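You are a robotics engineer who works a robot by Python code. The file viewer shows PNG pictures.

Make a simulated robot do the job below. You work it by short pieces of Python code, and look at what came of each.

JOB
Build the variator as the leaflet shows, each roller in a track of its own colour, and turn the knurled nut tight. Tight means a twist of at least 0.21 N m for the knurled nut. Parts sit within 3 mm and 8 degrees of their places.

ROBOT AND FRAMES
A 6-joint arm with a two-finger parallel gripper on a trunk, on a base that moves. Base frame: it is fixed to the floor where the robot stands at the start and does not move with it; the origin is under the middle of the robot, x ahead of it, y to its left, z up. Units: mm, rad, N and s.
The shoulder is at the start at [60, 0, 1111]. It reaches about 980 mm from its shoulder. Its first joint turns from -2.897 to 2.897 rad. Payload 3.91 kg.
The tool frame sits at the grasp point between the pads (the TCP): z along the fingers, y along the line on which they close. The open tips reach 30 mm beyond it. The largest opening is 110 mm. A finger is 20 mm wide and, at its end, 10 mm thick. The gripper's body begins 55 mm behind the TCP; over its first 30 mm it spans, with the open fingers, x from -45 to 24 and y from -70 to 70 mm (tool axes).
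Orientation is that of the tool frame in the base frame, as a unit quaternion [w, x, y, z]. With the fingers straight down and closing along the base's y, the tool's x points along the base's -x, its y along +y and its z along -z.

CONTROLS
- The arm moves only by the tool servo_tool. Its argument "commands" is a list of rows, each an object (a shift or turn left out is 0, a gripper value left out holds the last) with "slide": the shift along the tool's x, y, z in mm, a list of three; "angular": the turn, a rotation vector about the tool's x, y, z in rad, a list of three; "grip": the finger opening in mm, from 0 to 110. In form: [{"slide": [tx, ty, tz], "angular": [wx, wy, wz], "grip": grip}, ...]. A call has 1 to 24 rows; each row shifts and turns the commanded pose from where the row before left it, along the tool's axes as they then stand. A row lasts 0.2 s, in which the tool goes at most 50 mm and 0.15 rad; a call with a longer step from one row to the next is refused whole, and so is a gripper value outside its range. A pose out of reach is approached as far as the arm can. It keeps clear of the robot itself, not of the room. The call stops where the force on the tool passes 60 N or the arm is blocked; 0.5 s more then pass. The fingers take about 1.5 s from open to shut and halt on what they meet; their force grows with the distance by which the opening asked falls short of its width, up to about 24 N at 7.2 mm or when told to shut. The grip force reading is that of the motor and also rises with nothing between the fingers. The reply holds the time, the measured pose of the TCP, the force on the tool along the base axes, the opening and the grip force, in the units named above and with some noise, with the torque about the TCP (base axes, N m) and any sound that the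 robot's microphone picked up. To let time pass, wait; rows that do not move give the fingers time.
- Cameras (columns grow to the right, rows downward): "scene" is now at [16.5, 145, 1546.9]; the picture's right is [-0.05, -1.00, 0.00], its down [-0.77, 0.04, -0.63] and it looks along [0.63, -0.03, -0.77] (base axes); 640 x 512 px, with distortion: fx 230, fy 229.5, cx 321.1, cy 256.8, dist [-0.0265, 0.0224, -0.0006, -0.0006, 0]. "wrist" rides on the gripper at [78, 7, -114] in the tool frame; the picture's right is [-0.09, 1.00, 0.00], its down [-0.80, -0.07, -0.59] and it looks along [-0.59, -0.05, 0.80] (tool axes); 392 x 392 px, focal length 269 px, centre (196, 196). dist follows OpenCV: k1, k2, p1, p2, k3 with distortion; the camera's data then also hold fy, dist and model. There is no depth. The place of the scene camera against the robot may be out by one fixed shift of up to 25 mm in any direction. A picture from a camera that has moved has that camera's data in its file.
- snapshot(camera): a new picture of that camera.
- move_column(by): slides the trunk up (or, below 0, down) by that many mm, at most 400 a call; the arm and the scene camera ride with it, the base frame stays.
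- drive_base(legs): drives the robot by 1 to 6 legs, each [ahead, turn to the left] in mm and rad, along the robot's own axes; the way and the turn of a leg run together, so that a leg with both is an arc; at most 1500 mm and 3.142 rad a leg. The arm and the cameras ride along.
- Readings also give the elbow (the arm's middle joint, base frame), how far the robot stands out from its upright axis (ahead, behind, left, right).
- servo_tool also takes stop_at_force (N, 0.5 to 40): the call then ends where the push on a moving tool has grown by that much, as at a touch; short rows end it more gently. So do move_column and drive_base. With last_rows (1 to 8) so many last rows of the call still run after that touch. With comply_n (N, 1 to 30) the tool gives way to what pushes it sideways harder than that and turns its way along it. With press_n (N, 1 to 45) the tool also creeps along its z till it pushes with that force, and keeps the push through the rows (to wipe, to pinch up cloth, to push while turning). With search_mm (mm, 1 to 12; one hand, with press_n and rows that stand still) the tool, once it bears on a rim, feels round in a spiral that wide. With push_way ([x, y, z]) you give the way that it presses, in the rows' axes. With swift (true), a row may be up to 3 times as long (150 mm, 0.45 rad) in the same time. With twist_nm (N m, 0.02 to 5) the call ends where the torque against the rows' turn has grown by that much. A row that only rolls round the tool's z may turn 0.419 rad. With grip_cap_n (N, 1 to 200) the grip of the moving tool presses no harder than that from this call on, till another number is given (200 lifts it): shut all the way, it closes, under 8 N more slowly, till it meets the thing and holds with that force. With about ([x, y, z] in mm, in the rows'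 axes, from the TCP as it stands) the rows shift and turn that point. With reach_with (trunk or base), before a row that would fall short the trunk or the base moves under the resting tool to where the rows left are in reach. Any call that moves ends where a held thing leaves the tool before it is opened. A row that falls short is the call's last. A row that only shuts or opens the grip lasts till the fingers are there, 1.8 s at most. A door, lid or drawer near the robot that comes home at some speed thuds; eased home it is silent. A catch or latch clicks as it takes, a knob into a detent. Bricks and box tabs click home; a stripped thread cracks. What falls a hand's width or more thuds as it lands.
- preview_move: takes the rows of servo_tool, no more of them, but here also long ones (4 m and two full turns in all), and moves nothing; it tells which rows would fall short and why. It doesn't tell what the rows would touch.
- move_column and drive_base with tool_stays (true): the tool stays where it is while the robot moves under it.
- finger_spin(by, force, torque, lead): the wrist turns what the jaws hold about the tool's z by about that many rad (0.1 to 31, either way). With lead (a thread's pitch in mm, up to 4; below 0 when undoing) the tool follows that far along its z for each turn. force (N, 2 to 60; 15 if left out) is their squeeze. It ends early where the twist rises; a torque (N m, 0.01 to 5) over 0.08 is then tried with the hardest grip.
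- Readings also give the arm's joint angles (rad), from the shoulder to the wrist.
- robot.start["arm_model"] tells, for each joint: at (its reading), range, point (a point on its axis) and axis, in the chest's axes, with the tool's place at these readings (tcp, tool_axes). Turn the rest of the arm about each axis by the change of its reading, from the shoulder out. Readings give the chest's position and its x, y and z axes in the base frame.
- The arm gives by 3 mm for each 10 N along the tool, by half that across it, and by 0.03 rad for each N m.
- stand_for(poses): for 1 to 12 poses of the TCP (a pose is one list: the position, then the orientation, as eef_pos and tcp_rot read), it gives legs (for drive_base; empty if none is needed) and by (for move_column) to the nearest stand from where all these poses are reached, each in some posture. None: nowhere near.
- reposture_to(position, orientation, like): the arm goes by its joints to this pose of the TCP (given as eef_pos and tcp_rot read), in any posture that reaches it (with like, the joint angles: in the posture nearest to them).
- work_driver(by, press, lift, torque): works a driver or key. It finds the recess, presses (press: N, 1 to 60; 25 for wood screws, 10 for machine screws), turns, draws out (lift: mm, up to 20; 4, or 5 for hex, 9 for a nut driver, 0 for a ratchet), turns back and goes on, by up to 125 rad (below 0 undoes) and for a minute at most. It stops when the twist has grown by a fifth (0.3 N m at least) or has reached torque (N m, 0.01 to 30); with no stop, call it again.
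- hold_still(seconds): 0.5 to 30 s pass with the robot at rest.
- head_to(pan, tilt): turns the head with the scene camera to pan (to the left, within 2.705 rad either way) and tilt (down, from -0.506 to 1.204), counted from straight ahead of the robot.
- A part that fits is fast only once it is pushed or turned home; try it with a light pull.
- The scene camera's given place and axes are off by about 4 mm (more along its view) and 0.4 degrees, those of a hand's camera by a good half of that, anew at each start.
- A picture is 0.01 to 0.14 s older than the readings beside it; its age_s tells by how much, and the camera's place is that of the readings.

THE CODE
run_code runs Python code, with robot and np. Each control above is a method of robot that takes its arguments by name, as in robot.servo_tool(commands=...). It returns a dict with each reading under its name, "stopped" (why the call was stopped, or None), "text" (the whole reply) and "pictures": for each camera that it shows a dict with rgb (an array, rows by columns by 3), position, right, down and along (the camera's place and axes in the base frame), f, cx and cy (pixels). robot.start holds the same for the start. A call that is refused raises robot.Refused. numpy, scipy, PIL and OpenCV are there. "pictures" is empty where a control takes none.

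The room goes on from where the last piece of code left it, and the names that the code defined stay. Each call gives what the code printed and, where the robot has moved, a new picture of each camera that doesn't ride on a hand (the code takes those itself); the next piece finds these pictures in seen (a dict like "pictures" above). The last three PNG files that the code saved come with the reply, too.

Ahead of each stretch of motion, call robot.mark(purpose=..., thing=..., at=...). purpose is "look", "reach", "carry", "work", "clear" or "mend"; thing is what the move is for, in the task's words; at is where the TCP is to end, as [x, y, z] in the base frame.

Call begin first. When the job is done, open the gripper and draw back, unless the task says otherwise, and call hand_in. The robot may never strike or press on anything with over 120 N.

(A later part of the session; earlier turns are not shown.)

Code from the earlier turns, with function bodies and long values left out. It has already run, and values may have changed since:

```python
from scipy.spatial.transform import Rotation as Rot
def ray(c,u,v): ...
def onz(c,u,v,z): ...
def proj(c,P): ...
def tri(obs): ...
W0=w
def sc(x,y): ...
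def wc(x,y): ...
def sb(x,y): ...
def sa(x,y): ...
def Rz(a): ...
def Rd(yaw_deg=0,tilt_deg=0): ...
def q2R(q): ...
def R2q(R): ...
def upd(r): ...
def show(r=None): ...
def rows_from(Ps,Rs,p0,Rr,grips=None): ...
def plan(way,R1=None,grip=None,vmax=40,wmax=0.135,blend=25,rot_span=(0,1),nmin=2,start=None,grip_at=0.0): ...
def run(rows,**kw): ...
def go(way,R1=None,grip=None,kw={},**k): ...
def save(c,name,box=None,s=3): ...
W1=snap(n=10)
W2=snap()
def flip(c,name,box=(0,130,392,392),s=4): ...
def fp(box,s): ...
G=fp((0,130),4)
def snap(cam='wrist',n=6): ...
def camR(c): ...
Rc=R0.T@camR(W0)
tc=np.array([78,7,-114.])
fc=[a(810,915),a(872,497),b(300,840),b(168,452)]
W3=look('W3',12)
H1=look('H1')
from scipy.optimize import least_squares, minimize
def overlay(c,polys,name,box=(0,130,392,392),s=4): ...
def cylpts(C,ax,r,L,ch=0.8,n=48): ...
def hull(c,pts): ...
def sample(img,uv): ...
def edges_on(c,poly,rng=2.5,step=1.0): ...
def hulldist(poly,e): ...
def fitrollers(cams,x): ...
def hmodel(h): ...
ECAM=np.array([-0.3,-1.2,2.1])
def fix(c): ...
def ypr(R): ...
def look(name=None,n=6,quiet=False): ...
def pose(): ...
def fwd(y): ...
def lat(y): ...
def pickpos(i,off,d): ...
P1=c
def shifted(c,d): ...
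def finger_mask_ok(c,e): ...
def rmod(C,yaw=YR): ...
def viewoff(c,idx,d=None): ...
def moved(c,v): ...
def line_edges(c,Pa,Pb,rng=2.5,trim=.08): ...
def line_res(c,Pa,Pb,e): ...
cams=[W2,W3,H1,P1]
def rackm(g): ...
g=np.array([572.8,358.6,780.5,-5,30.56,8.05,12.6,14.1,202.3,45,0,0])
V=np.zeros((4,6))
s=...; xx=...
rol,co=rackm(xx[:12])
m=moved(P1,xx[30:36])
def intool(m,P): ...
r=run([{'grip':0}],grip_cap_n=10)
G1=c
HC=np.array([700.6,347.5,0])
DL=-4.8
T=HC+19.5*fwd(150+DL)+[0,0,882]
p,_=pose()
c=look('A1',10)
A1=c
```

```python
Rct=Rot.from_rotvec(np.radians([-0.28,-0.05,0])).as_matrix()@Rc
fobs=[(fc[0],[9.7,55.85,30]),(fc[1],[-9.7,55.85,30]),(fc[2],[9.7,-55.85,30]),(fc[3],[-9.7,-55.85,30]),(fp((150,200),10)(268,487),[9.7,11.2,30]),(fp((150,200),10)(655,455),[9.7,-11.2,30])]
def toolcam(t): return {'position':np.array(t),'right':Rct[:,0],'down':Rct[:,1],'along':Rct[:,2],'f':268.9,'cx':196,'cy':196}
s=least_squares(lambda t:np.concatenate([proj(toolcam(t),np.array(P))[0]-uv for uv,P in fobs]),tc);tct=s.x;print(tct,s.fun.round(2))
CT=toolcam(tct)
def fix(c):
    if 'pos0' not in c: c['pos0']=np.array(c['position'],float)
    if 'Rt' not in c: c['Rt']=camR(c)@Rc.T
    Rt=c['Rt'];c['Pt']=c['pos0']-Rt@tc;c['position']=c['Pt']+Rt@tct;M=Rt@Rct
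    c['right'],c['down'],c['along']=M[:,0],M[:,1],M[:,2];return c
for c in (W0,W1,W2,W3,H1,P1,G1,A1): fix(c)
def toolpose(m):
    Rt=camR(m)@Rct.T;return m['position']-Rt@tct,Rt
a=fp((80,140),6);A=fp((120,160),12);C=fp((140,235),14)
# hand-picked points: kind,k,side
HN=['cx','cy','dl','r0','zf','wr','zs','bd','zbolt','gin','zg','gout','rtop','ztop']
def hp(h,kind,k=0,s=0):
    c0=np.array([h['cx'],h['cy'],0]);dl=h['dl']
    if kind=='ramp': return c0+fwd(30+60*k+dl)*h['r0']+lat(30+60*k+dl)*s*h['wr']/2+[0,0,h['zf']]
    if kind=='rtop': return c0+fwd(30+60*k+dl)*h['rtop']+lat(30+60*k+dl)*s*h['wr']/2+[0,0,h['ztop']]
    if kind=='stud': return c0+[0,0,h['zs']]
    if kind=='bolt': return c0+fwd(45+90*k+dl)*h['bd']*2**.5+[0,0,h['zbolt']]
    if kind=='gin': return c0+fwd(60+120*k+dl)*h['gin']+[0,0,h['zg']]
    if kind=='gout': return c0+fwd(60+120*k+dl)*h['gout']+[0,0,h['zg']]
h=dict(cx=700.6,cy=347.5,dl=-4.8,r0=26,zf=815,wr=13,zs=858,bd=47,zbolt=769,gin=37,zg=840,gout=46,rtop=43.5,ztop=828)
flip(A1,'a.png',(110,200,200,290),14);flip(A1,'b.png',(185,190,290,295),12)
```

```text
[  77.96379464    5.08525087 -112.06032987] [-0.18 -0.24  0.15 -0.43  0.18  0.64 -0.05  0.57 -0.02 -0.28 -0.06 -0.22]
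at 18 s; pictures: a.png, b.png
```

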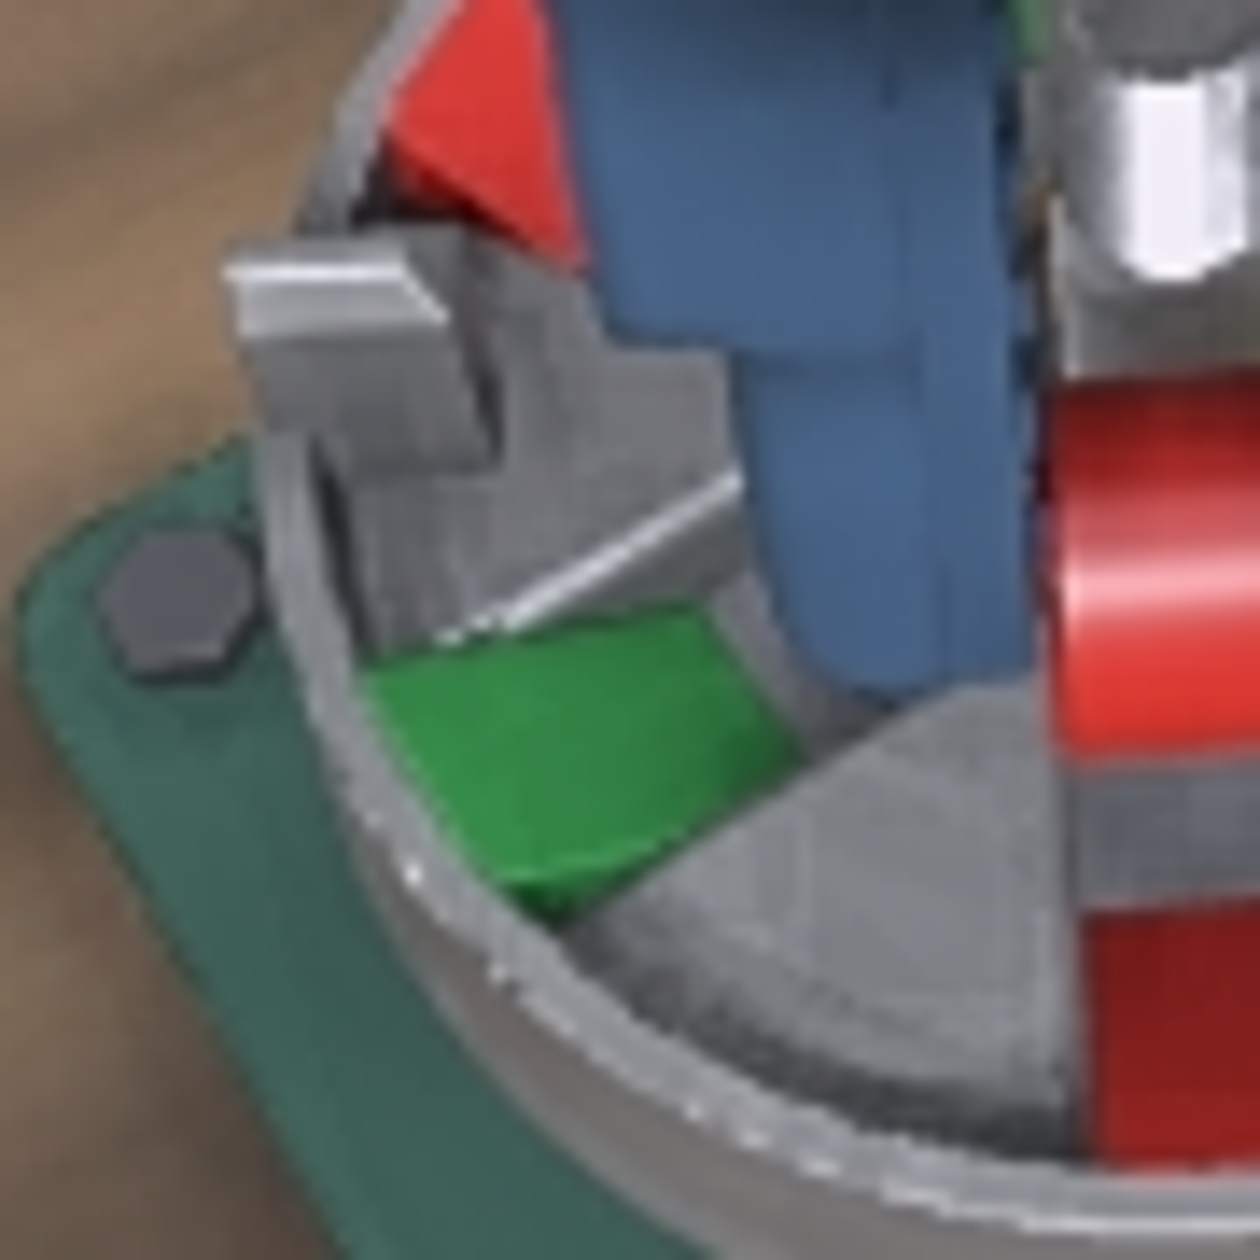

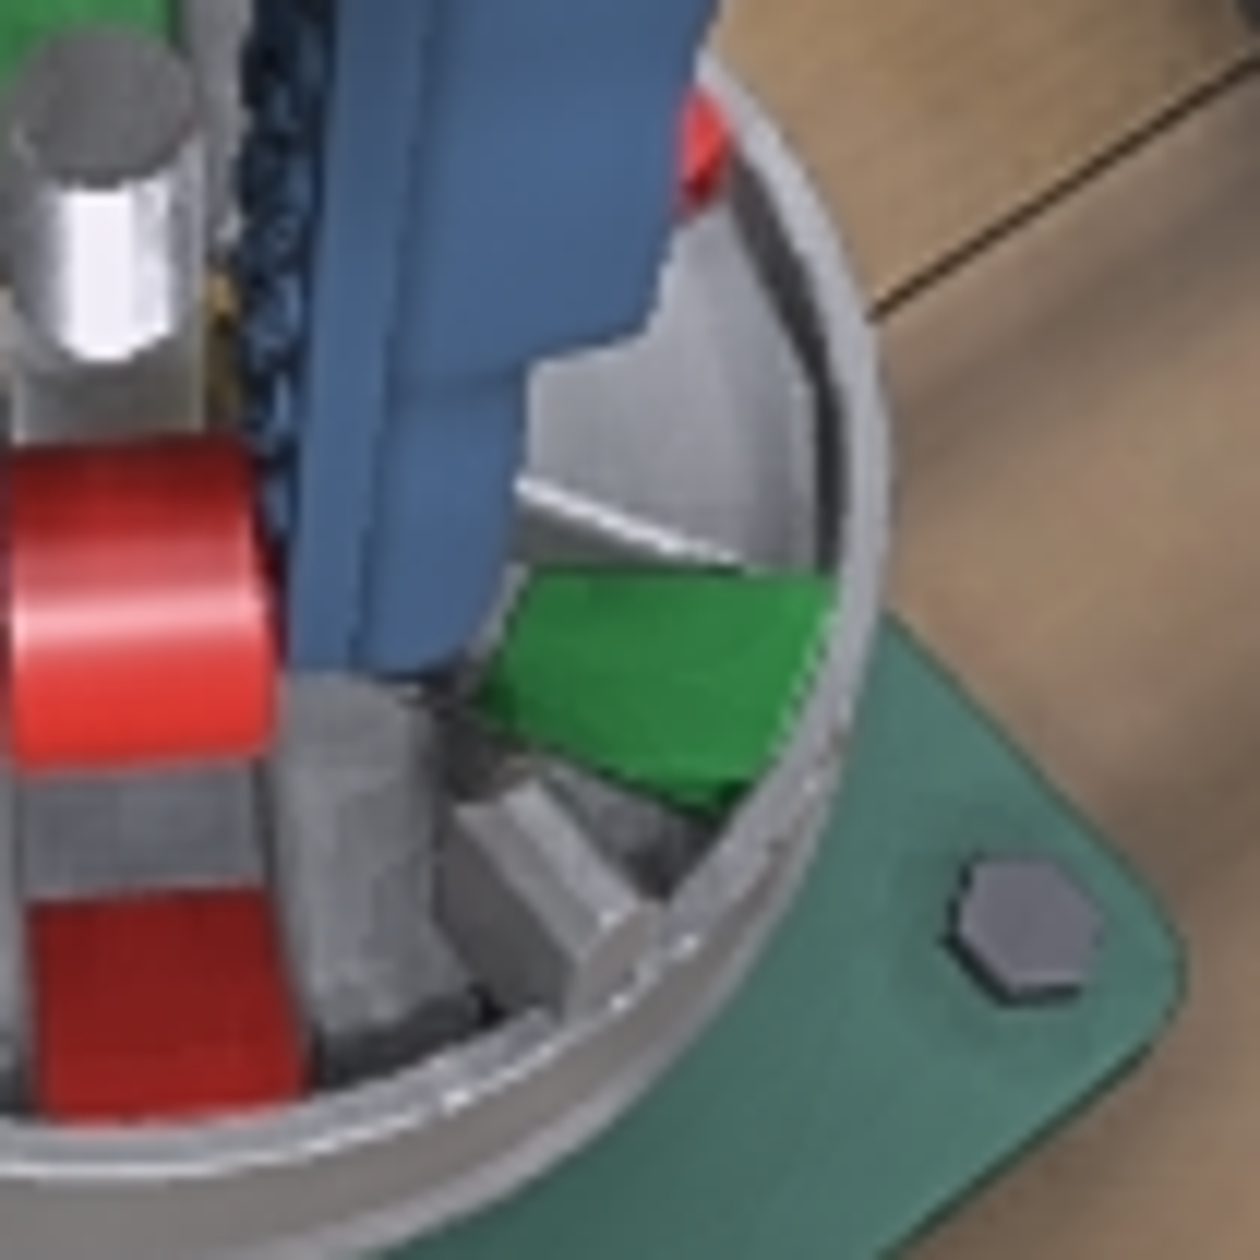

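```python
TH=np.linspace(0,2*np.pi,90,endpoint=False)
def circ(h,r,z): return np.stack([h['cx']+r*np.cos(TH),h['cy']+r*np.sin(TH),z+0*TH],1)
def bodypts(h): return np.vstack([circ(h,h['ro'],h['zr']-.4),circ(h,h['ro2'],h['z2'])])
def basepts(h):
    out=[];q=h['bw']-h['br']
    for k in range(4):
        an=np.radians(np.linspace(0,90,8)+90*k);sx,sy=[(1,1),(-1,1),(-1,-1),(1,-1)][k]
        xy=np.stack([sx*q+h['br']*np.cos(an),sy*q+h['br']*np.sin(an),0*an],1)@Rz(np.radians(h['dl'])).T+[h['cx'],h['cy'],0]
        out+=[xy+[0,0,h['zb1']],xy+[0,0,h['zb0']]]
    return np.vstack(out)
def studpts(h): return np.vstack([circ(h,h['rs'],h['zs']),circ(h,6,h['zs']-3),circ(h,6,825)])
def guidepts(h,k):
    c0=np.array([h['cx'],h['cy'],0]);a=60+120*k+h['dl']
    return np.array([c0+fwd(a)*r+lat(a)*t+[0,0,z] for r in (35.5,47) for t in (-2.6,2.6) for z in (823,h['zg']+.5)])
def hedges(m,h,rng,occ=(),ramps=range(6)):
    body=hull(m,bodypts(h));oc=[hull(m,guidepts(h,k)) for k in range(3)]+[hull(m,studpts(h))]+list(occ)
    def flt(e,extra=()):
        if len(e)==0: return np.zeros((0,2))
        e=e[(e.min(1)>2)&(e.max(1)<390)&(e[:,1]<226+0.083*(e[:,0]-0))]
        if len(e)==0: return e
        e=e[finger_mask_ok(m,e)]
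        for o in list(oc)+list(extra):
            if len(e): e=e[hulldist(o,e)>2]
        return e
    E={'body':flt(edges_on(m,body,rng)),'base':flt(edges_on(m,hull(m,basepts(h)),rng,1.5),[body])}
    inn=hull(m,circ(h,h['ri'],h['zr']));e=flt(edges_on(m,inn,min(rng,1.4)))
    if len(e):
        Pw=np.array([onz(m,u,v,h['zr']) for u,v in e])-[h['cx'],h['cy'],h['zr']];dv=m['position']-[h['cx'],h['cy'],0];dv[2]=0
        e=e[(Pw@dv)/np.linalg.norm(dv)>22]
    E['inn']=e
    img=m['rgb'].astype(float);chroma=dict(m);chroma['rgb']=np.abs(img[...,0:1]-img[...,1:2])/(img.sum(2,keepdims=True)+30)*300
    for k in ramps:
        Pa,Pb=hp(h,'ramp',k,1),hp(h,'ramp',k,-1);pts=[]
        n=lat(30+60*k+h['dl']);c0=np.array([h['cx'],h['cy'],0])
        for t in np.linspace(.08,.92,16):
            P=Pa+(Pb-Pa)*t;Q=P+(m['position']-P)*8/(m['position'][2]-P[2])
            if abs((Q-c0)@n)<6.6: pts.append(P)
        if len(pts)>3: E[k]=flt(edges_on(chroma,proj(m,np.array([pts[0],pts[-1]])),rng,.5))
    return E
def hres(m,h,E):
    out=[hulldist(hull(m,bodypts(h)),E['body']),.7*hulldist(hull(m,basepts(h)),E['base']),hulldist(hull(m,circ(h,h['ri'],h['zr'])),E['inn'])]
    for k in range(6):
        if k in E and len(E[k]): out.append(line_res(m,hp(h,'ramp',k,1),hp(h,'ramp',k,-1),E[k]))
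    return np.concatenate(out)
a1=fp((110,200),14);b1=fp((185,190),12)
PTS={0:[('stud',0,0,C(610,420)),('bolt',1,0,C(210,1113)),('bolt',2,0,C(1043,1110)),('gin',0,0,C(318,328)),('gout',0,0,C(257,297)),('gin',2,0,C(915,330)),('gout',2,0,C(980,292)),('gin',1,0,C(603,855)),('gout',1,0,C(603,945))],
1:[('stud',0,0,A(673,323)),('bolt',1,0,G(535,573)),('bolt',2,0,G(896,572)),('gin',0,0,A(290,295)),('gout',0,0,A(213,250)),('gin',2,0,A(1085,292)),('gout',2,0,A(1168,240)),('gin',1,0,A(652,897)),('gout',1,0,A(650,1003))],
2:[('stud',0,0,b1(106,105)),('bolt',0,0,a1(178,598)),('bolt',2,0,b1(1027,920)),('gin',0,0,a1(395,258)),('gout',0,0,a1(226,258)),('gin',1,0,b1(512,790)),('gout',1,0,b1(632,915)),('ramp',2,1,b1(268,887)),('ramp',2,-1,b1(27,903))]}
h.update(ro=46.3,zr=828,ro2=46,z2=810,ri=43.3,bw=55,br=7,zb1=767,zb0=761,rs=5,zg=841)
free=['cx','cy','dl','r0','zf','wr','zs','bd','zbolt','gin','zg','gout']
cams=[W2,W3,A1]
def bundle(h,free,cams,PTS,V,useE,rng=2,occ=None):
    n=len(free);x0=np.r_[[h[k] for k in free],V.ravel()]
    E=[hedges(moved(c,V[j]),h,rng,occ[j] if occ else ()) for j,c in enumerate(cams)] if useE else None
    def f(x):
        hh=dict(h);hh.update(zip(free,x[:n]));out=[]
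        for j,c in enumerate(cams):
            v=x[n+6*j:n+6*j+6];m=moved(c,v);out+=[v[:3]*.25,v[3:]*2]
            for kind,k,s,uv in PTS.get(j,[]): out.append((proj(m,hp(hh,kind,k,s))[0]-uv)*(1.0))
            if useE: out.append(.6*hres(m,hh,E[j]))
        return np.concatenate(out)
    s=least_squares(f,x0,loss='soft_l1',f_scale=.3,max_nfev=30);hh=dict(h);hh.update(zip(free,s.x[:n]))
    return hh,s.x[n:].reshape(-1,6),E,np.median(abs(s.fun))
h,V,_,mad=bundle(h,[k for k in free if k not in('r0','zf')],cams,PTS,np.zeros((3,6)),False)
print({k:round(float(v),2) for k,v in h.items()},V.round(2),mad)
def hdraw(m,h): return [hull(m,bodypts(h)),hull(m,basepts(h)),(hull(m,circ(h,h['ri'],h['zr'])),(0,255,255)),(hull(m,circ(h,h['rs'],h['zs'])),(0,255,255))]+[(np.array([hp(h,'ramp',k,1),hp(h,'ramp',k,-1)]),(0,0,255)) for k in range(6)]
for j,nm,box,s_ in [(1,'a.png',(110,160,245,295),9),(2,'b.png',(100,160,300,340),6)]:
    m=moved(cams[j],V[j]);overlay(m,hdraw(m,h),nm,box,s_)
```

```text
{'cx': 700.37, 'cy': 347.98, 'dl': -4.96, 'r0': 26.0, 'zf': 815.0, 'wr': 13.95, 'zs': 857.46, 'bd': 46.3, 'zbolt': 774.47, 'gin': 37.11, 'zg': 839.58, 'gout': 45.34, 'rtop': 43.5, 'ztop': 828.0, 'ro': 46.3, 'zr': 828.0, 'ro2': 46.0, 'z2': 810.0, 'ri': 43.3, 'bw': 55.0, 'br': 7.0, 'zb1': 767.0, 'zb0': 761.0, 'rs': 5.0} [[-0.48 -0.33  0.01 -0.06  0.03 -0.01]
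 [ 0.29  0.21 -0.81  0.01 -0.03  0.12]
 [ 0.17  0.12  0.8  -0.16  0.11 -0.1 ]] 0.1275048668323393
at 18 s; pictures: a.png, b.png
```

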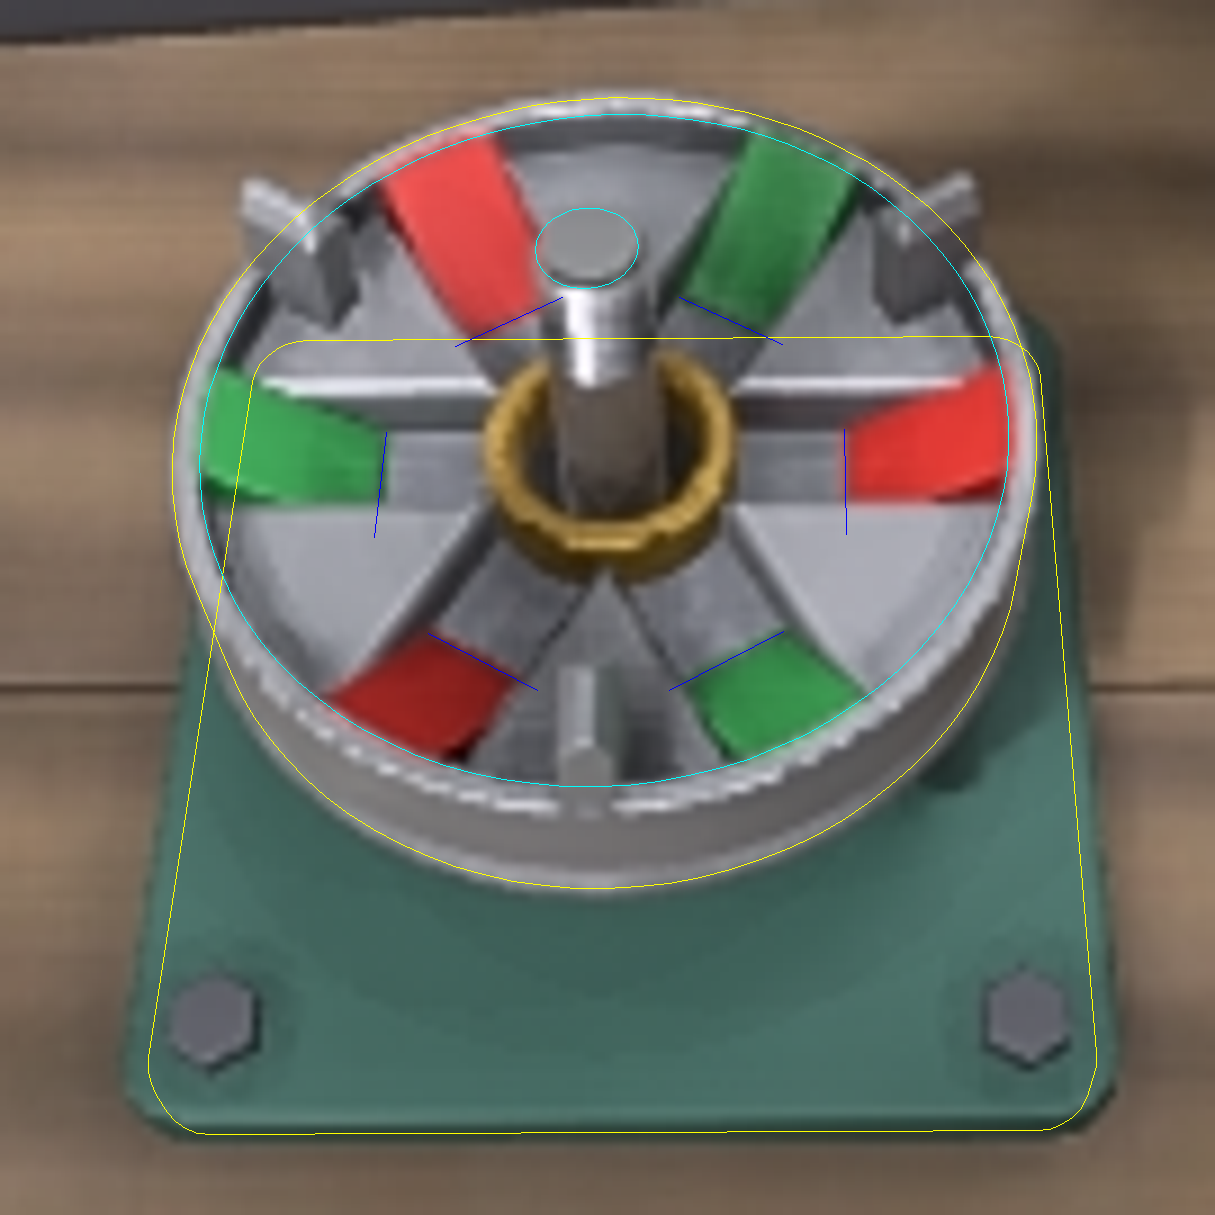

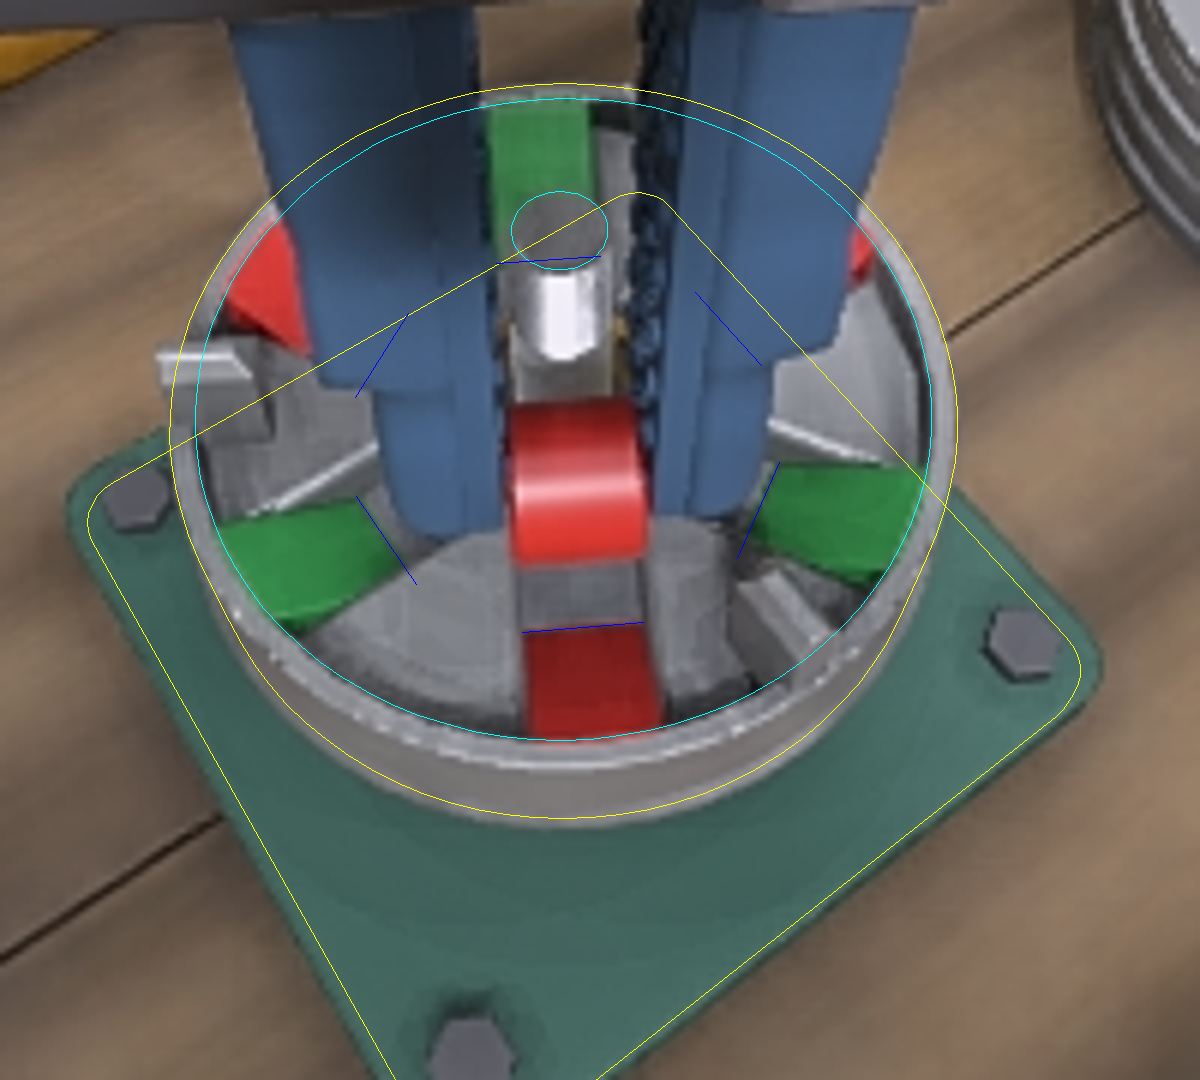

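```python
h.update(bw=56,zb1=771.5,zb0=765,ro2=46.8,z2=810)
free2=free+['ro','zr','ro2','z2','ri','bw','br','zb1','zb0']
def heldfit(c,p0=(4.7,0,30)):
    m=dict(CT);m['rgb']=c['rgb'];img=c['rgb'].astype(float);ch=dict(m)
    d=img[...,0:1]-img[...,1:2] if c.get('col','r')=='r' else img[...,1:2]-np.maximum(img[...,0:1],img[...,2:3])
    ch['rgb']=np.clip(d/(img.sum(2,keepdims=True)+30),0,.3)*500
    p=np.array(p0,float)
    for rng in (3.5,2):
        e=edges_on(ch,hull(m,cylpts(p,[0,1,0],7.96,12.6)),rng)
        s=least_squares(lambda q:np.r_[hulldist(hull(m,cylpts(q,[0,1,0],7.96,12.6)),e),(q[2]-p0[2])*3],p,loss='soft_l1',f_scale=.3);p=s.x
    return p
pr=heldfit(A1,(4.7,0,30));print('held',pr,heldfit(G1,(4.7,0,30)))
occ=[(),(),[hull(CT,cylpts(pr,[0,1,0],8,13))]]
for rng in (2.5,1.6,1.3):
    h,V,E,mad=bundle(h,free2,cams,PTS,V,True,rng,occ)
print({k:round(float(v),2) for k,v in h.items()},V.round(2),mad,[{k:len(v) for k,v in e.items()} for e in E])
def trackrel(m,k,pr):
    Pt,Rt=toolpose(m);a=30+60*k+h['dl'];c0=np.array([h['cx'],h['cy'],0])
    f=lambda P:np.array([(P-c0)@fwd(a),(P-c0)@lat(a),P[2]]).round(2)
    print('roller rho,t,z',f(Pt+Rt@pr),'tip',f(Pt+Rt@[0,0,30]),'ypr',ypr(Rt),'track',round(a,2))
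    return Pt,Rt
m=moved(A1,V[2]);trackrel(m,2,pr)
overlay(m,hdraw(m,h)+[(hull(CT,cylpts(pr,[0,1,0],7.96,12.6)),(255,255,255))],'b.png',(100,160,300,340),6)
```

```text
held [ 5.17304236 -0.22189789 29.96713291] [ 6.41483407  0.0852418  26.68237876]
{'cx': 701.26, 'cy': 347.67, 'dl': -4.85, 'r0': 26.07, 'zf': 816.77, 'wr': 13.9, 'zs': 858.79, 'bd': 46.1, 'zbolt': 776.59, 'gin': 37.17, 'zg': 841.04, 'gout': 45.41, 'rtop': 43.5, 'ztop': 828.0, 'ro': 46.26, 'zr': 829.04, 'ro2': 47.19, 'z2': 812.8, 'ri': 43.47, 'bw': 56.69, 'br': 7.86, 'zb1': 773.31, 'zb0': 773.31, 'rs': 5.0} [[ 0.63 -0.69 -0.26 -0.04 -0.01  0.02]
 [-3.64  0.93 -1.19 -0.23 -1.19  0.14]
 [ 0.83 -0.1   1.74 -0.24  0.   -0.09]] 0.10470644306862482 [{'body': 123, 'base': 122, 'inn': 39, 0: 14, 1: 12, 2: 14, 3: 15, 4: 12, 5: 13}, {'body': 230, 'base': 147, 'inn': 82, 0: 11, 1: 12, 2: 17, 3: 21, 4: 12, 5: 16}, {'body': 282, 'base': 211, 'inn': 114, 0: 0, 1: 22, 2: 34, 3: 10, 4: 0, 5: 0}]
roller rho,t,z [ 2.5610e+01 -5.9000e-01  8.5213e+02] tip [ 2.0440e+01 -8.1000e-01  8.5211e+02] ypr [-34.9   -0.12  -0.07] track 145.15
at 18 s; pictures: b.png
```

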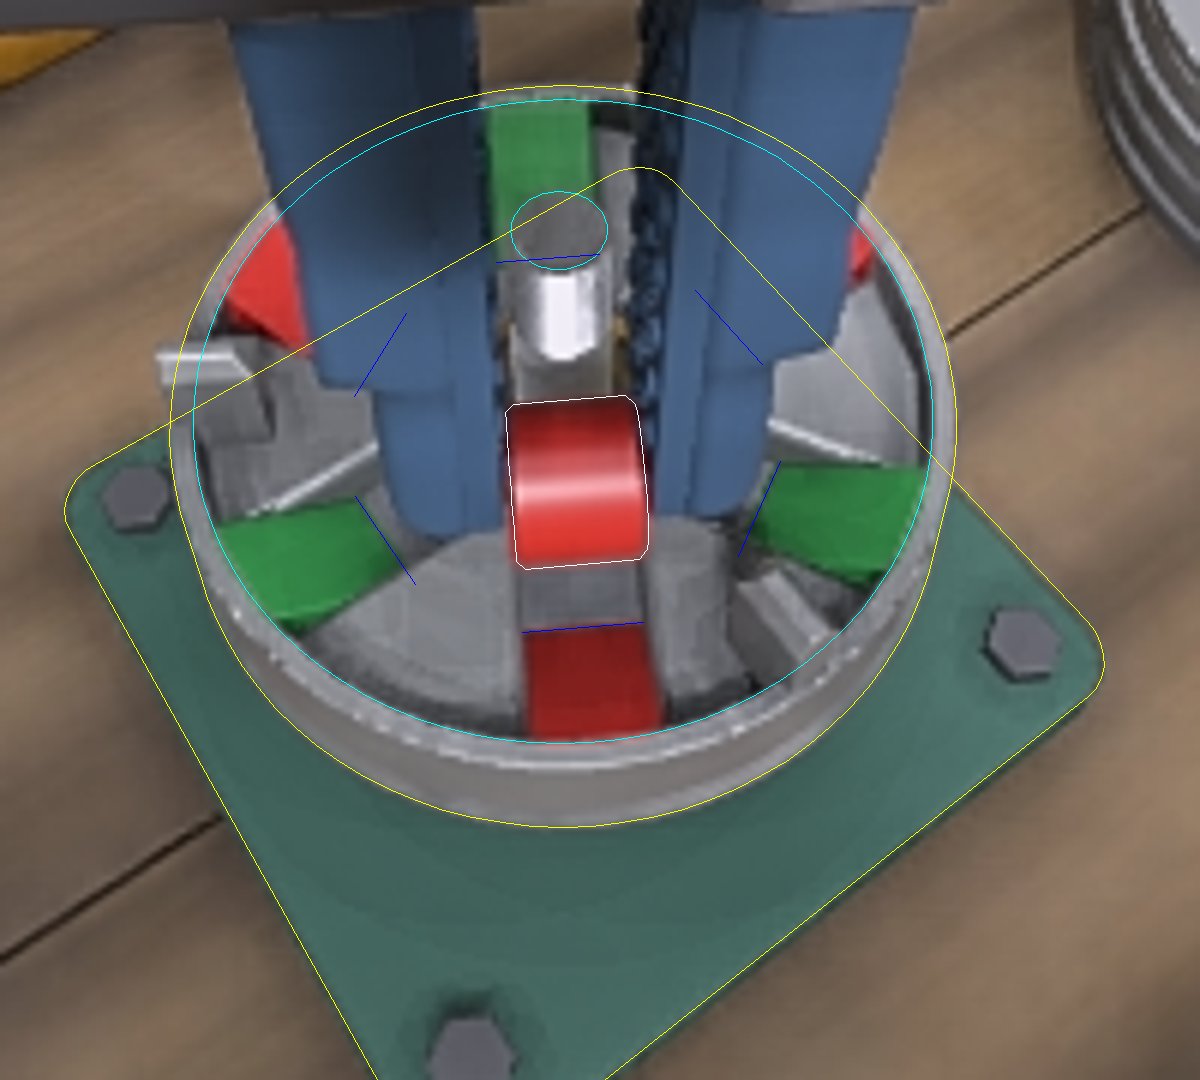

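```python
def hres(m,h,E):
    out=[hulldist(hull(m,bodypts(h)),E['body']),hulldist(hull(m,circ(h,h['ri'],h['zr'])),E['inn'])]
    for k in range(6):
        if k in E and len(E[k]): out.append(line_res(m,hp(h,'ramp',k,1),hp(h,'ramp',k,-1),E[k]))
    return np.concatenate(out)
def bundle(h,free,cams,PTS,V,useE,rng=2,occ=None):
    n=len(free);x0=np.r_[[h[k] for k in free],V.ravel()]
    E=[hedges(moved(c,V[j]),h,rng,occ[j] if occ else ()) for j,c in enumerate(cams)] if useE else None
    def f(x):
        hh=dict(h);hh.update(zip(free,x[:n]));out=[]
        for j,c in enumerate(cams):
            v=x[n+6*j:n+6*j+6];m=moved(c,v);out+=[np.tile(v[:3]*.1,6),np.tile(v[3:]*.6,16)]
            for kind,k,s,uv in PTS.get(j,[]): out.append((proj(m,hp(hh,kind,k,s))[0]-uv)*(1.0))
            if useE: out.append(.4*hres(m,hh,E[j]))
        return np.concatenate(out)
    s=least_squares(f,x0,loss='soft_l1',f_scale=.25,max_nfev=30);hh=dict(h);hh.update(zip(free,s.x[:n]))
    return hh,s.x[n:].reshape(-1,6),E,np.median(abs(s.fun))
np.set_printoptions(suppress=True)
free2=free+['ro','zr','ro2','z2','ri']
V[1]=[.29,.21,-.8,0,0,0];h.update(cx=700.4,cy=348,zs=857.5,zf=815.3,zr=827.6,z2=811.3,zg=839.6,zbolt=774.5);V[2]=[.17,.12,.8,-.16,.11,-.1];V[0]=[-.5,-.3,0,0,0,0]
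for rng in (2.5,1.6,1.3):
    h,V,E,mad=bundle(h,free2,cams,PTS,V,True,rng,occ)
print({k:round(float(v),2) for k,v in h.items()},V.round(2),mad)
m=moved(A1,V[2]);Pt,Rt=trackrel(m,2,pr)
```

```text
{'cx': 701.6, 'cy': 347.86, 'dl': -4.97, 'r0': 26.19, 'zf': 813.32, 'wr': 14.03, 'zs': 856.2, 'bd': 46.63, 'zbolt': 772.62, 'gin': 37.36, 'zg': 838.22, 'gout': 45.67, 'rtop': 43.5, 'ztop': 828.0, 'ro': 46.58, 'zr': 826.2, 'ro2': 47.59, 'z2': 809.71, 'ri': 43.79, 'bw': 56.69, 'br': 7.86, 'zb1': 773.31, 'zb0': 773.31, 'rs': 5.0} [[ 0.01 -0.53 -0.22 -0.04  0.01 -0.01]
 [-0.88  0.48 -0.27 -0.05 -0.25  0.09]
 [ 0.87  0.04  0.5  -0.07  0.13 -0.07]] 0.0612147874828338
roller rho,t,z [ 26.34  -0.53 850.62] tip [ 21.17  -0.76 850.58] ypr [-34.88   0.08  -0.  ] track 145.03
at 18 s; pictures: none, as the robot has not moved
```

```python
def hfit(c,occ=(),ramps=range(6),v0=None,rngs=(5,2.5,1.5,1.3)):
    v=np.zeros(6) if v0 is None else np.array(v0,float)
    for rng in rngs:
        E=hedges(moved(c,v),h,rng,occ,ramps)
        s=least_squares(lambda v:np.r_[.4*hres(moved(c,v),h,E),np.tile(v[:3]*.05,4),np.tile(v[3:]*.6,16)],v,loss='soft_l1',f_scale=.2);v=s.x
    m=moved(c,v);print('hfit',v.round(2),'mad',np.median(abs(hres(m,h,E))).round(2),{k:len(e) for k,e in E.items()});return m
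def trackpt(k,rho,z,t=0):
    a=30+60*k+h['dl'];return np.array([h['cx'],h['cy'],z])+fwd(a)*rho+lat(a)*t
print(trackrel(hfit(A1,occ[2]),2,pr)[0])
psi=-30+h['dl']
T=trackpt(2,18.7,h['zf']+17.5+30,0.1)
robot.mark(purpose='carry',thing='red roller',at=(T-[0,0,8]).tolist())
go([T+[0,0,8],T],Rd(psi),start=(Pt,Rt),vmax=7,blend=5,kw=dict(stop_at_force=3))
A2=look('A2',10);m=hfit(A2,occ[2]);Pt,Rt=trackrel(m,2,pr)
overlay(m,hdraw(m,h),'b.png',(100,140,300,320),6)
```

```text
hfit [-0.81  0.61  2.05 -0.16 -0.28  0.  ] mad 0.17 {'body': 226, 'base': 53, 'inn': 113, 0: 0, 1: 22, 2: 28, 3: 9, 4: 0, 5: 0}
roller rho,t,z [ 27.07  -0.52 852.65] tip [ 21.9   -0.75 852.65] ypr [-34.8   -0.31   0.15] track 145.03
[683.90725983 361.0494076  882.6477153 ]
t 19.0 pos [684.4, 356.7, 861.5] ypr [-34.8   -0.18   0.18] F [-0.4, -0.5, 0.3] M [-0.02, -0.01, 0.02] gap 12.5 gf 8.2 stop None q [-0.628, 0.653, 0.0, 1.47, 0.0, 1.014, 1.236]
A2 TCP [684.68 356.26 861.01] tip [684.7  356.27 831.01] ypr [-34.83  -0.01   0.04] eef-cam [-0.3  0.4  0.5]
hfit [-0.2   2.44  3.15 -0.3  -0.08  0.01] mad 0.27 {'body': 200, 'base': 101, 'inn': 111, 0: 0, 1: 11, 2: 36, 3: 0, 4: 0, 5: 0}
roller rho,t,z [ 24.82   1.64 834.51] tip [ 19.65   1.4  834.5 ] ypr [-34.82  -0.24  -0.17] track 145.03
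at 19 s; pictures: scene, b.png
```

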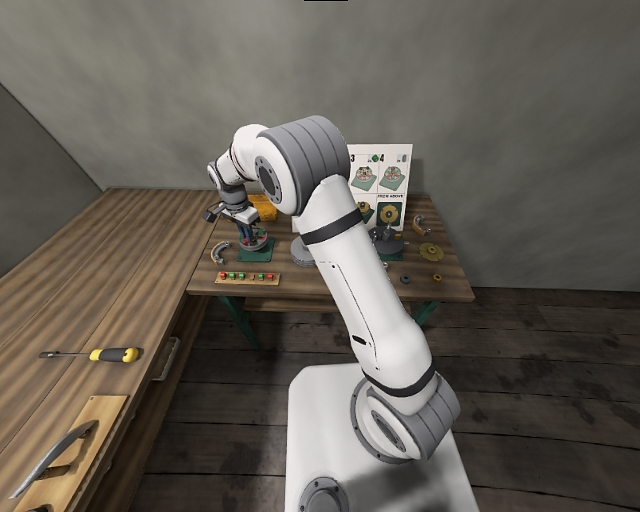

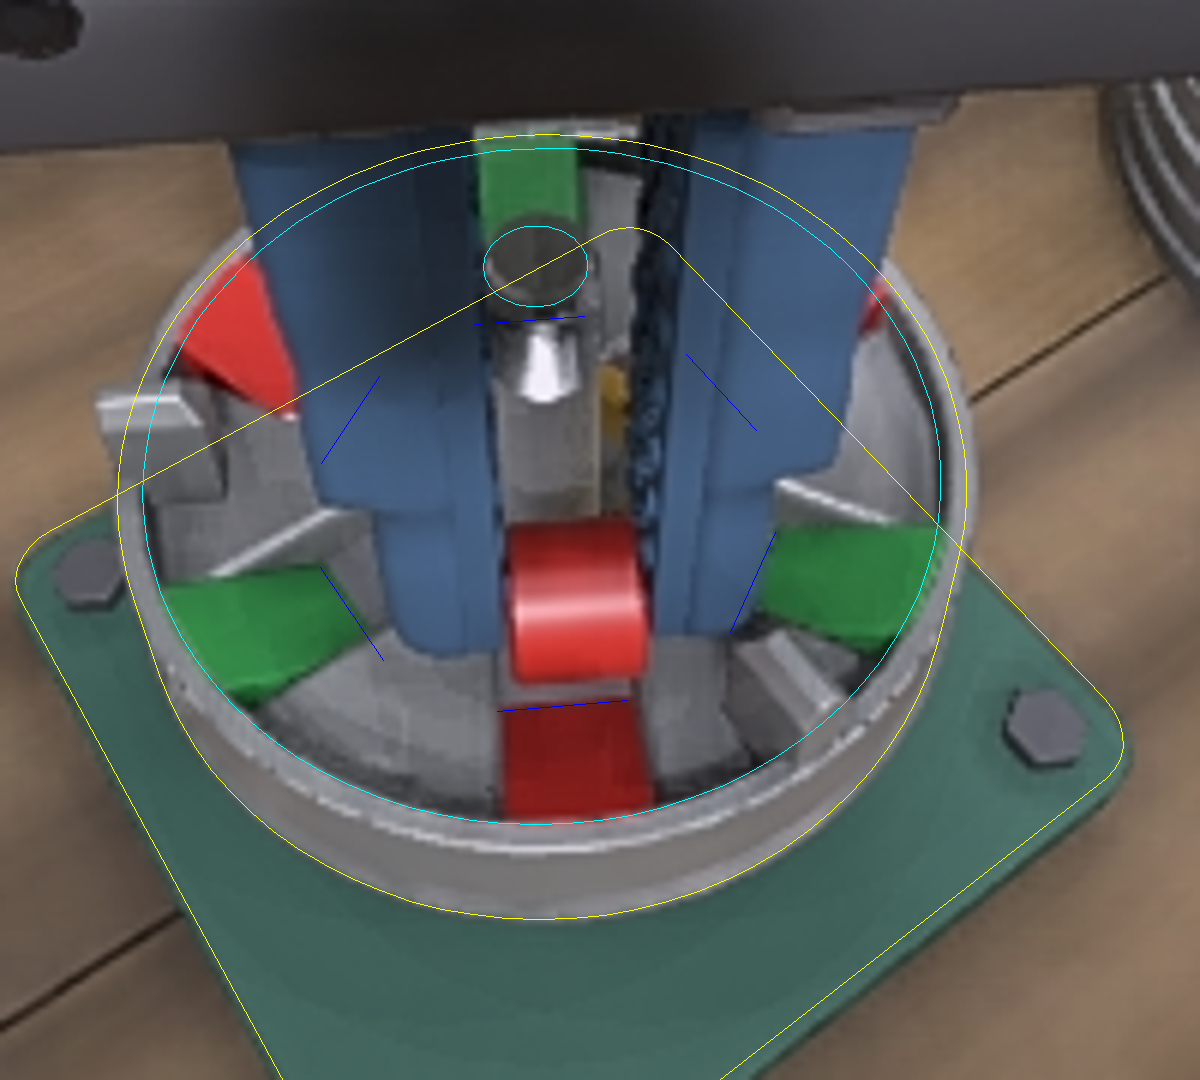

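```python
def edges_pol(sig,poly,rng,thr,step=1.0):
    seg=np.linalg.norm(np.diff(poly,axis=0),axis=1);L=np.r_[0,np.cumsum(seg)];s=np.arange(0,L[-1],step)
    p=np.stack([np.interp(s,L,poly[:,k]) for k in (0,1)],1)
    t=np.stack([np.interp(s+.7,L,poly[:,k])-np.interp(s-.7,L,poly[:,k]) for k in (0,1)],1);t/=np.linalg.norm(t,axis=1)[:,None]+1e-9
    nrm=np.stack([t[:,1],-t[:,0]],1);o=np.arange(-rng,rng+.01,.1);out=[];img=sig[...,None]
    for pi,ni in zip(p,nrm):
        g=(sample(img,pi+np.outer(o+.7,ni))-sample(img,pi+np.outer(o-.7,ni)))[:,0];k=g.argmax()
        if 2<k<len(o)-3 and g[k]>thr:
            mm=(abs(o-o[k])<=1.0);wt=np.maximum(g[mm]-.5*g[k],0);out.append(pi+ni*(o[mm]@wt/wt.sum()))
    return np.array(out).reshape(-1,2)
def hedges(m,h,rng,occ=(),ramps=range(6)):
    body=hull(m,bodypts(h));oc=[hull(m,guidepts(h,k)) for k in range(3)]+[hull(m,studpts(h))]+list(occ)
    def flt(e):
        if len(e)==0: return np.zeros((0,2))
        e=e[(e.min(1)>2)&(e.max(1)<390)&(e[:,1]<219+0.07*e[:,0])]
        if len(e)==0: return e
        e=e[finger_mask_ok(m,e)]
        for o in oc:
            if len(e): e=e[hulldist(o,e)>2]
        return e
    img=m['rgb'].astype(float);rg=np.abs(img[...,0]-img[...,1]);sat=np.hypot(img[...,0]-img[...,1],(img[...,0]+img[...,1])/2-img[...,2]+4)
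    E={'body':flt(edges_pol(sat,body,rng,4))}
    e=flt(edges_pol(img.mean(2),hull(m,circ(h,h['ri'],h['zr'])),min(rng,1.5),12))
    if len(e):
        Pw=np.array([onz(m,u,v,h['zr']) for u,v in e])-[h['cx'],h['cy'],h['zr']];dv=m['position']-[h['cx'],h['cy'],0];dv[2]=0
        e=e[(Pw@dv)/np.linalg.norm(dv)>15]
    E['inn']=e if rng<2 else np.zeros((0,2))
    for k in ramps:
        Pa,Pb=hp(h,'ramp',k,1),hp(h,'ramp',k,-1);pts=[]
        n=lat(30+60*k+h['dl']);c0=np.array([h['cx'],h['cy'],0])
        for t in np.linspace(.1,.9,16):
            P=Pa+(Pb-Pa)*t;Q=P+(m['position']-P)*8/(m['position'][2]-P[2])
            if abs((Q-c0)@n)<6.4: pts.append(P)
        if len(pts)>3:
            uv=proj(m,np.array([pts[0],pts[-1]]));t=uv[1]-uv[0];ow=proj(m,pts[0]+3*fwd(30+60*k+h['dl']))[0]-uv[0]
            if ow@[t[1],-t[0]]<0: uv=uv[::-1]
            E[k]=flt(edges_pol(rg,uv,rng,10,.5))
    return E
a2=fp((100,140),6)
PTS[3]=[('stud',0,0,a2(540,259)),('bolt',0,0,a2(88,573)),('bolt',2,0,a2(1045,724)),('gin',0,0,a2(177,399)),('gout',0,0,a2(97,399)),('gin',1,0,a2(776,635))]
cams=[W2,W3,A1,A2];occ=[(),(),occ[2],occ[2]];V=np.vstack([V,[0,1.5,0,0,0,0]])
h,V,_,mad=bundle(h,['cx','cy','dl','zs','bd','zbolt','gin','zg','gout'],cams,PTS,V,False)
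for rng in (4,2.5,1.9,1.5):
    h,V,E,mad=bundle(h,free2,cams,PTS,V,True,rng,occ)
print({k:round(float(v),2) for k,v in h.items()},V.round(2),mad)
for j in (2,3):
    m=moved(cams[j],V[j]);Pt,Rt=trackrel(m,2,pr);trackrel(hfit(cams[j],occ[j],rngs=(6,4,2.5,1.9,1.5)),2,pr)
overlay(m,hdraw(m,h),'b.png',(100,140,300,320),6)
```

```text
{'cx': 702.32, 'cy': 346.81, 'dl': -4.89, 'r0': 26.49, 'zf': 810.29, 'wr': 14.3, 'zs': 853.8, 'bd': 47.24, 'zbolt': 769.42, 'gin': 37.9, 'zg': 835.67, 'gout': 46.28, 'rtop': 43.5, 'ztop': 828.0, 'ro': 47.38, 'zr': 824.91, 'ro2': 48.56, 'z2': 806.42, 'ri': -15519.88, 'bw': 56.69, 'br': 7.86, 'zb1': 773.31, 'zb0': 773.31, 'rs': 5.0} [[-0.18 -1.26 -0.37 -0.07  0.05 -0.07]
 [-0.38 -0.48 -1.09 -0.03  0.02  0.03]
 [-0.06  0.2   0.77 -0.14  0.04 -0.03]
 [ 0.64  1.69  0.65 -0.1   0.06 -0.07]] 0.04237386635094053
roller rho,t,z [ 28.09  -0.65 851.04] tip [ 22.92  -0.88 851.01] ypr [-34.83  -0.03  -0.01] track 145.11
hfit [-0.16 -0.17  0.97 -0.03  0.02  0.  ] mad 0.09 {'body': 294, 'inn': 0, 0: 0, 1: 21, 2: 33, 3: 13, 4: 0, 5: 0}
roller rho,t,z [ 28.08  -0.57 851.16] tip [ 22.9   -0.8  851.13] ypr [-34.8    0.02   0.09] track 145.11
roller rho,t,z [ 25.45   1.17 831.71] tip [ 20.28   0.95 831.68] ypr [-34.9   -0.02  -0.08] track 145.11
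hfit [ 0.51  1.45  0.72 -0.05  0.04  0.  ] mad 0.09 {'body': 318, 'inn': 0, 0: 0, 1: 21, 2: 36, 3: 0, 4: 0, 5: 0}
roller rho,t,z [ 25.46   1.21 831.76] tip [ 20.29   0.99 831.72] ypr [-34.82  -0.    -0.03] track 145.11
at 19 s; pictures: b.png
```

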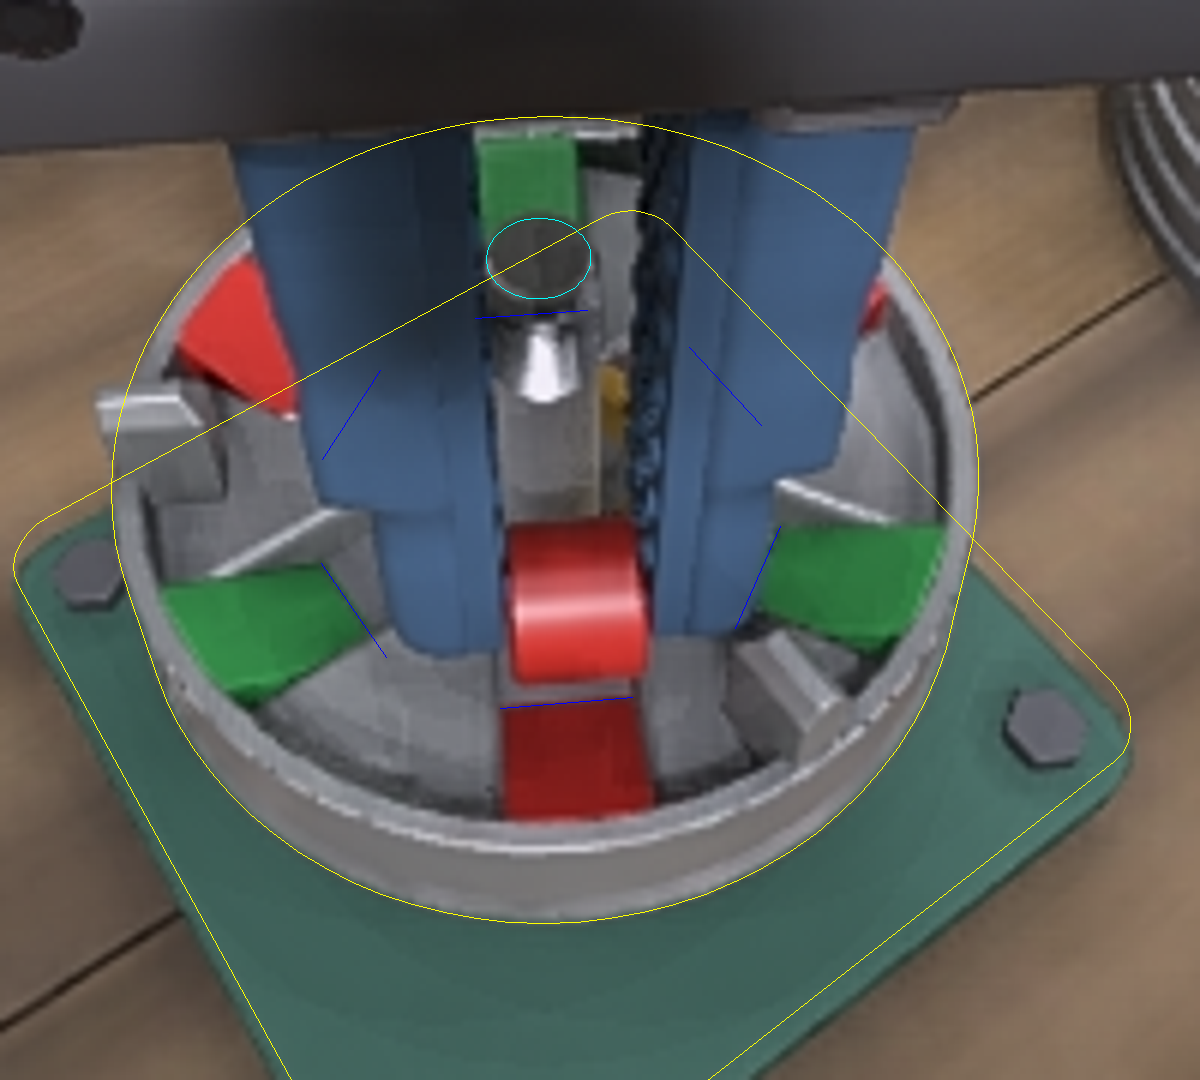

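```python
h['ri']=44.4
h,V,E,mad=bundle(h,free2,cams,PTS,V,True,1.9,occ)
h,V,E,mad=bundle(h,free2,cams,PTS,V,True,1.5,occ)
print({k:round(float(v),2) for k,v in h.items()},V.round(2),mad)
pr=np.array([5.2,-0.1,30])
m=moved(A2,V[3]);Pt,Rt=trackrel(m,2,pr)
T=trackpt(2,18.7,Pt[2]-3,-0.1)
go([T],Rd(-30+h['dl']),start=(Pt,Rt),vmax=3,kw=dict(stop_at_force=2.5))
A3=look('A3',8);m=hfit(A3,occ[2],v0=V[3],rngs=(6,4,2.5,1.9,1.5));Pt,Rt=trackrel(m,2,pr)
overlay(m,hdraw(m,h),'b.png',(100,140,300,320),6)
```

```text
{'cx': 702.1, 'cy': 346.77, 'dl': -4.84, 'r0': 26.46, 'zf': 810.42, 'wr': 14.3, 'zs': 853.93, 'bd': 47.2, 'zbolt': 769.5, 'gin': 37.84, 'zg': 835.8, 'gout': 46.22, 'rtop': 43.5, 'ztop': 828.0, 'ro': 47.36, 'zr': 824.87, 'ro2': 48.5, 'z2': 806.58, 'ri': 44.68, 'bw': 56.69, 'br': 7.86, 'zb1': 773.31, 'zb0': 773.31, 'rs': 5.0} [[-0.48 -1.22 -0.29 -0.1   0.04 -0.  ]
 [-0.24 -0.21 -1.2  -0.12  0.06  0.07]
 [ 0.07  0.04  0.76 -0.13  0.11 -0.02]
 [ 0.66  1.46  0.66 -0.07  0.11 -0.05]] 0.05177922875855643
roller rho,t,z [ 25.33   1.04 831.62] tip [ 20.13   0.94 831.61] ypr [-34.88   0.04  -0.09] track 145.16
t 19.8 pos [686.1, 358.4, 859.7] ypr [-34.8   -0.15   0.29] F [0.3, -0.3, 0.3] M [0.03, -0.02, -0.02] gap 12.5 gf 8.3 stop None q [-0.627, 0.658, 0.0, 1.466, 0.0, 1.012, 1.234]
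A3 TCP [686.89 357.16 858.76] tip [686.97 357.16 828.76] ypr [-34.86  -0.12   0.08] eef-cam [-0.8  1.2  0.9]
hfit [-0.17  0.5   1.12 -0.01  0.13  0.01] mad 0.12 {'body': 304, 'inn': 154, 0: 0, 1: 21, 2: 36, 3: 10, 4: 0, 5: 0}
roller rho,t,z [ 24.22   0.11 829.75] tip [ 19.02   0.01 829.75] ypr [-34.85  -0.02  -0.01] track 145.16
at 20 s; pictures: scene, b.png
```

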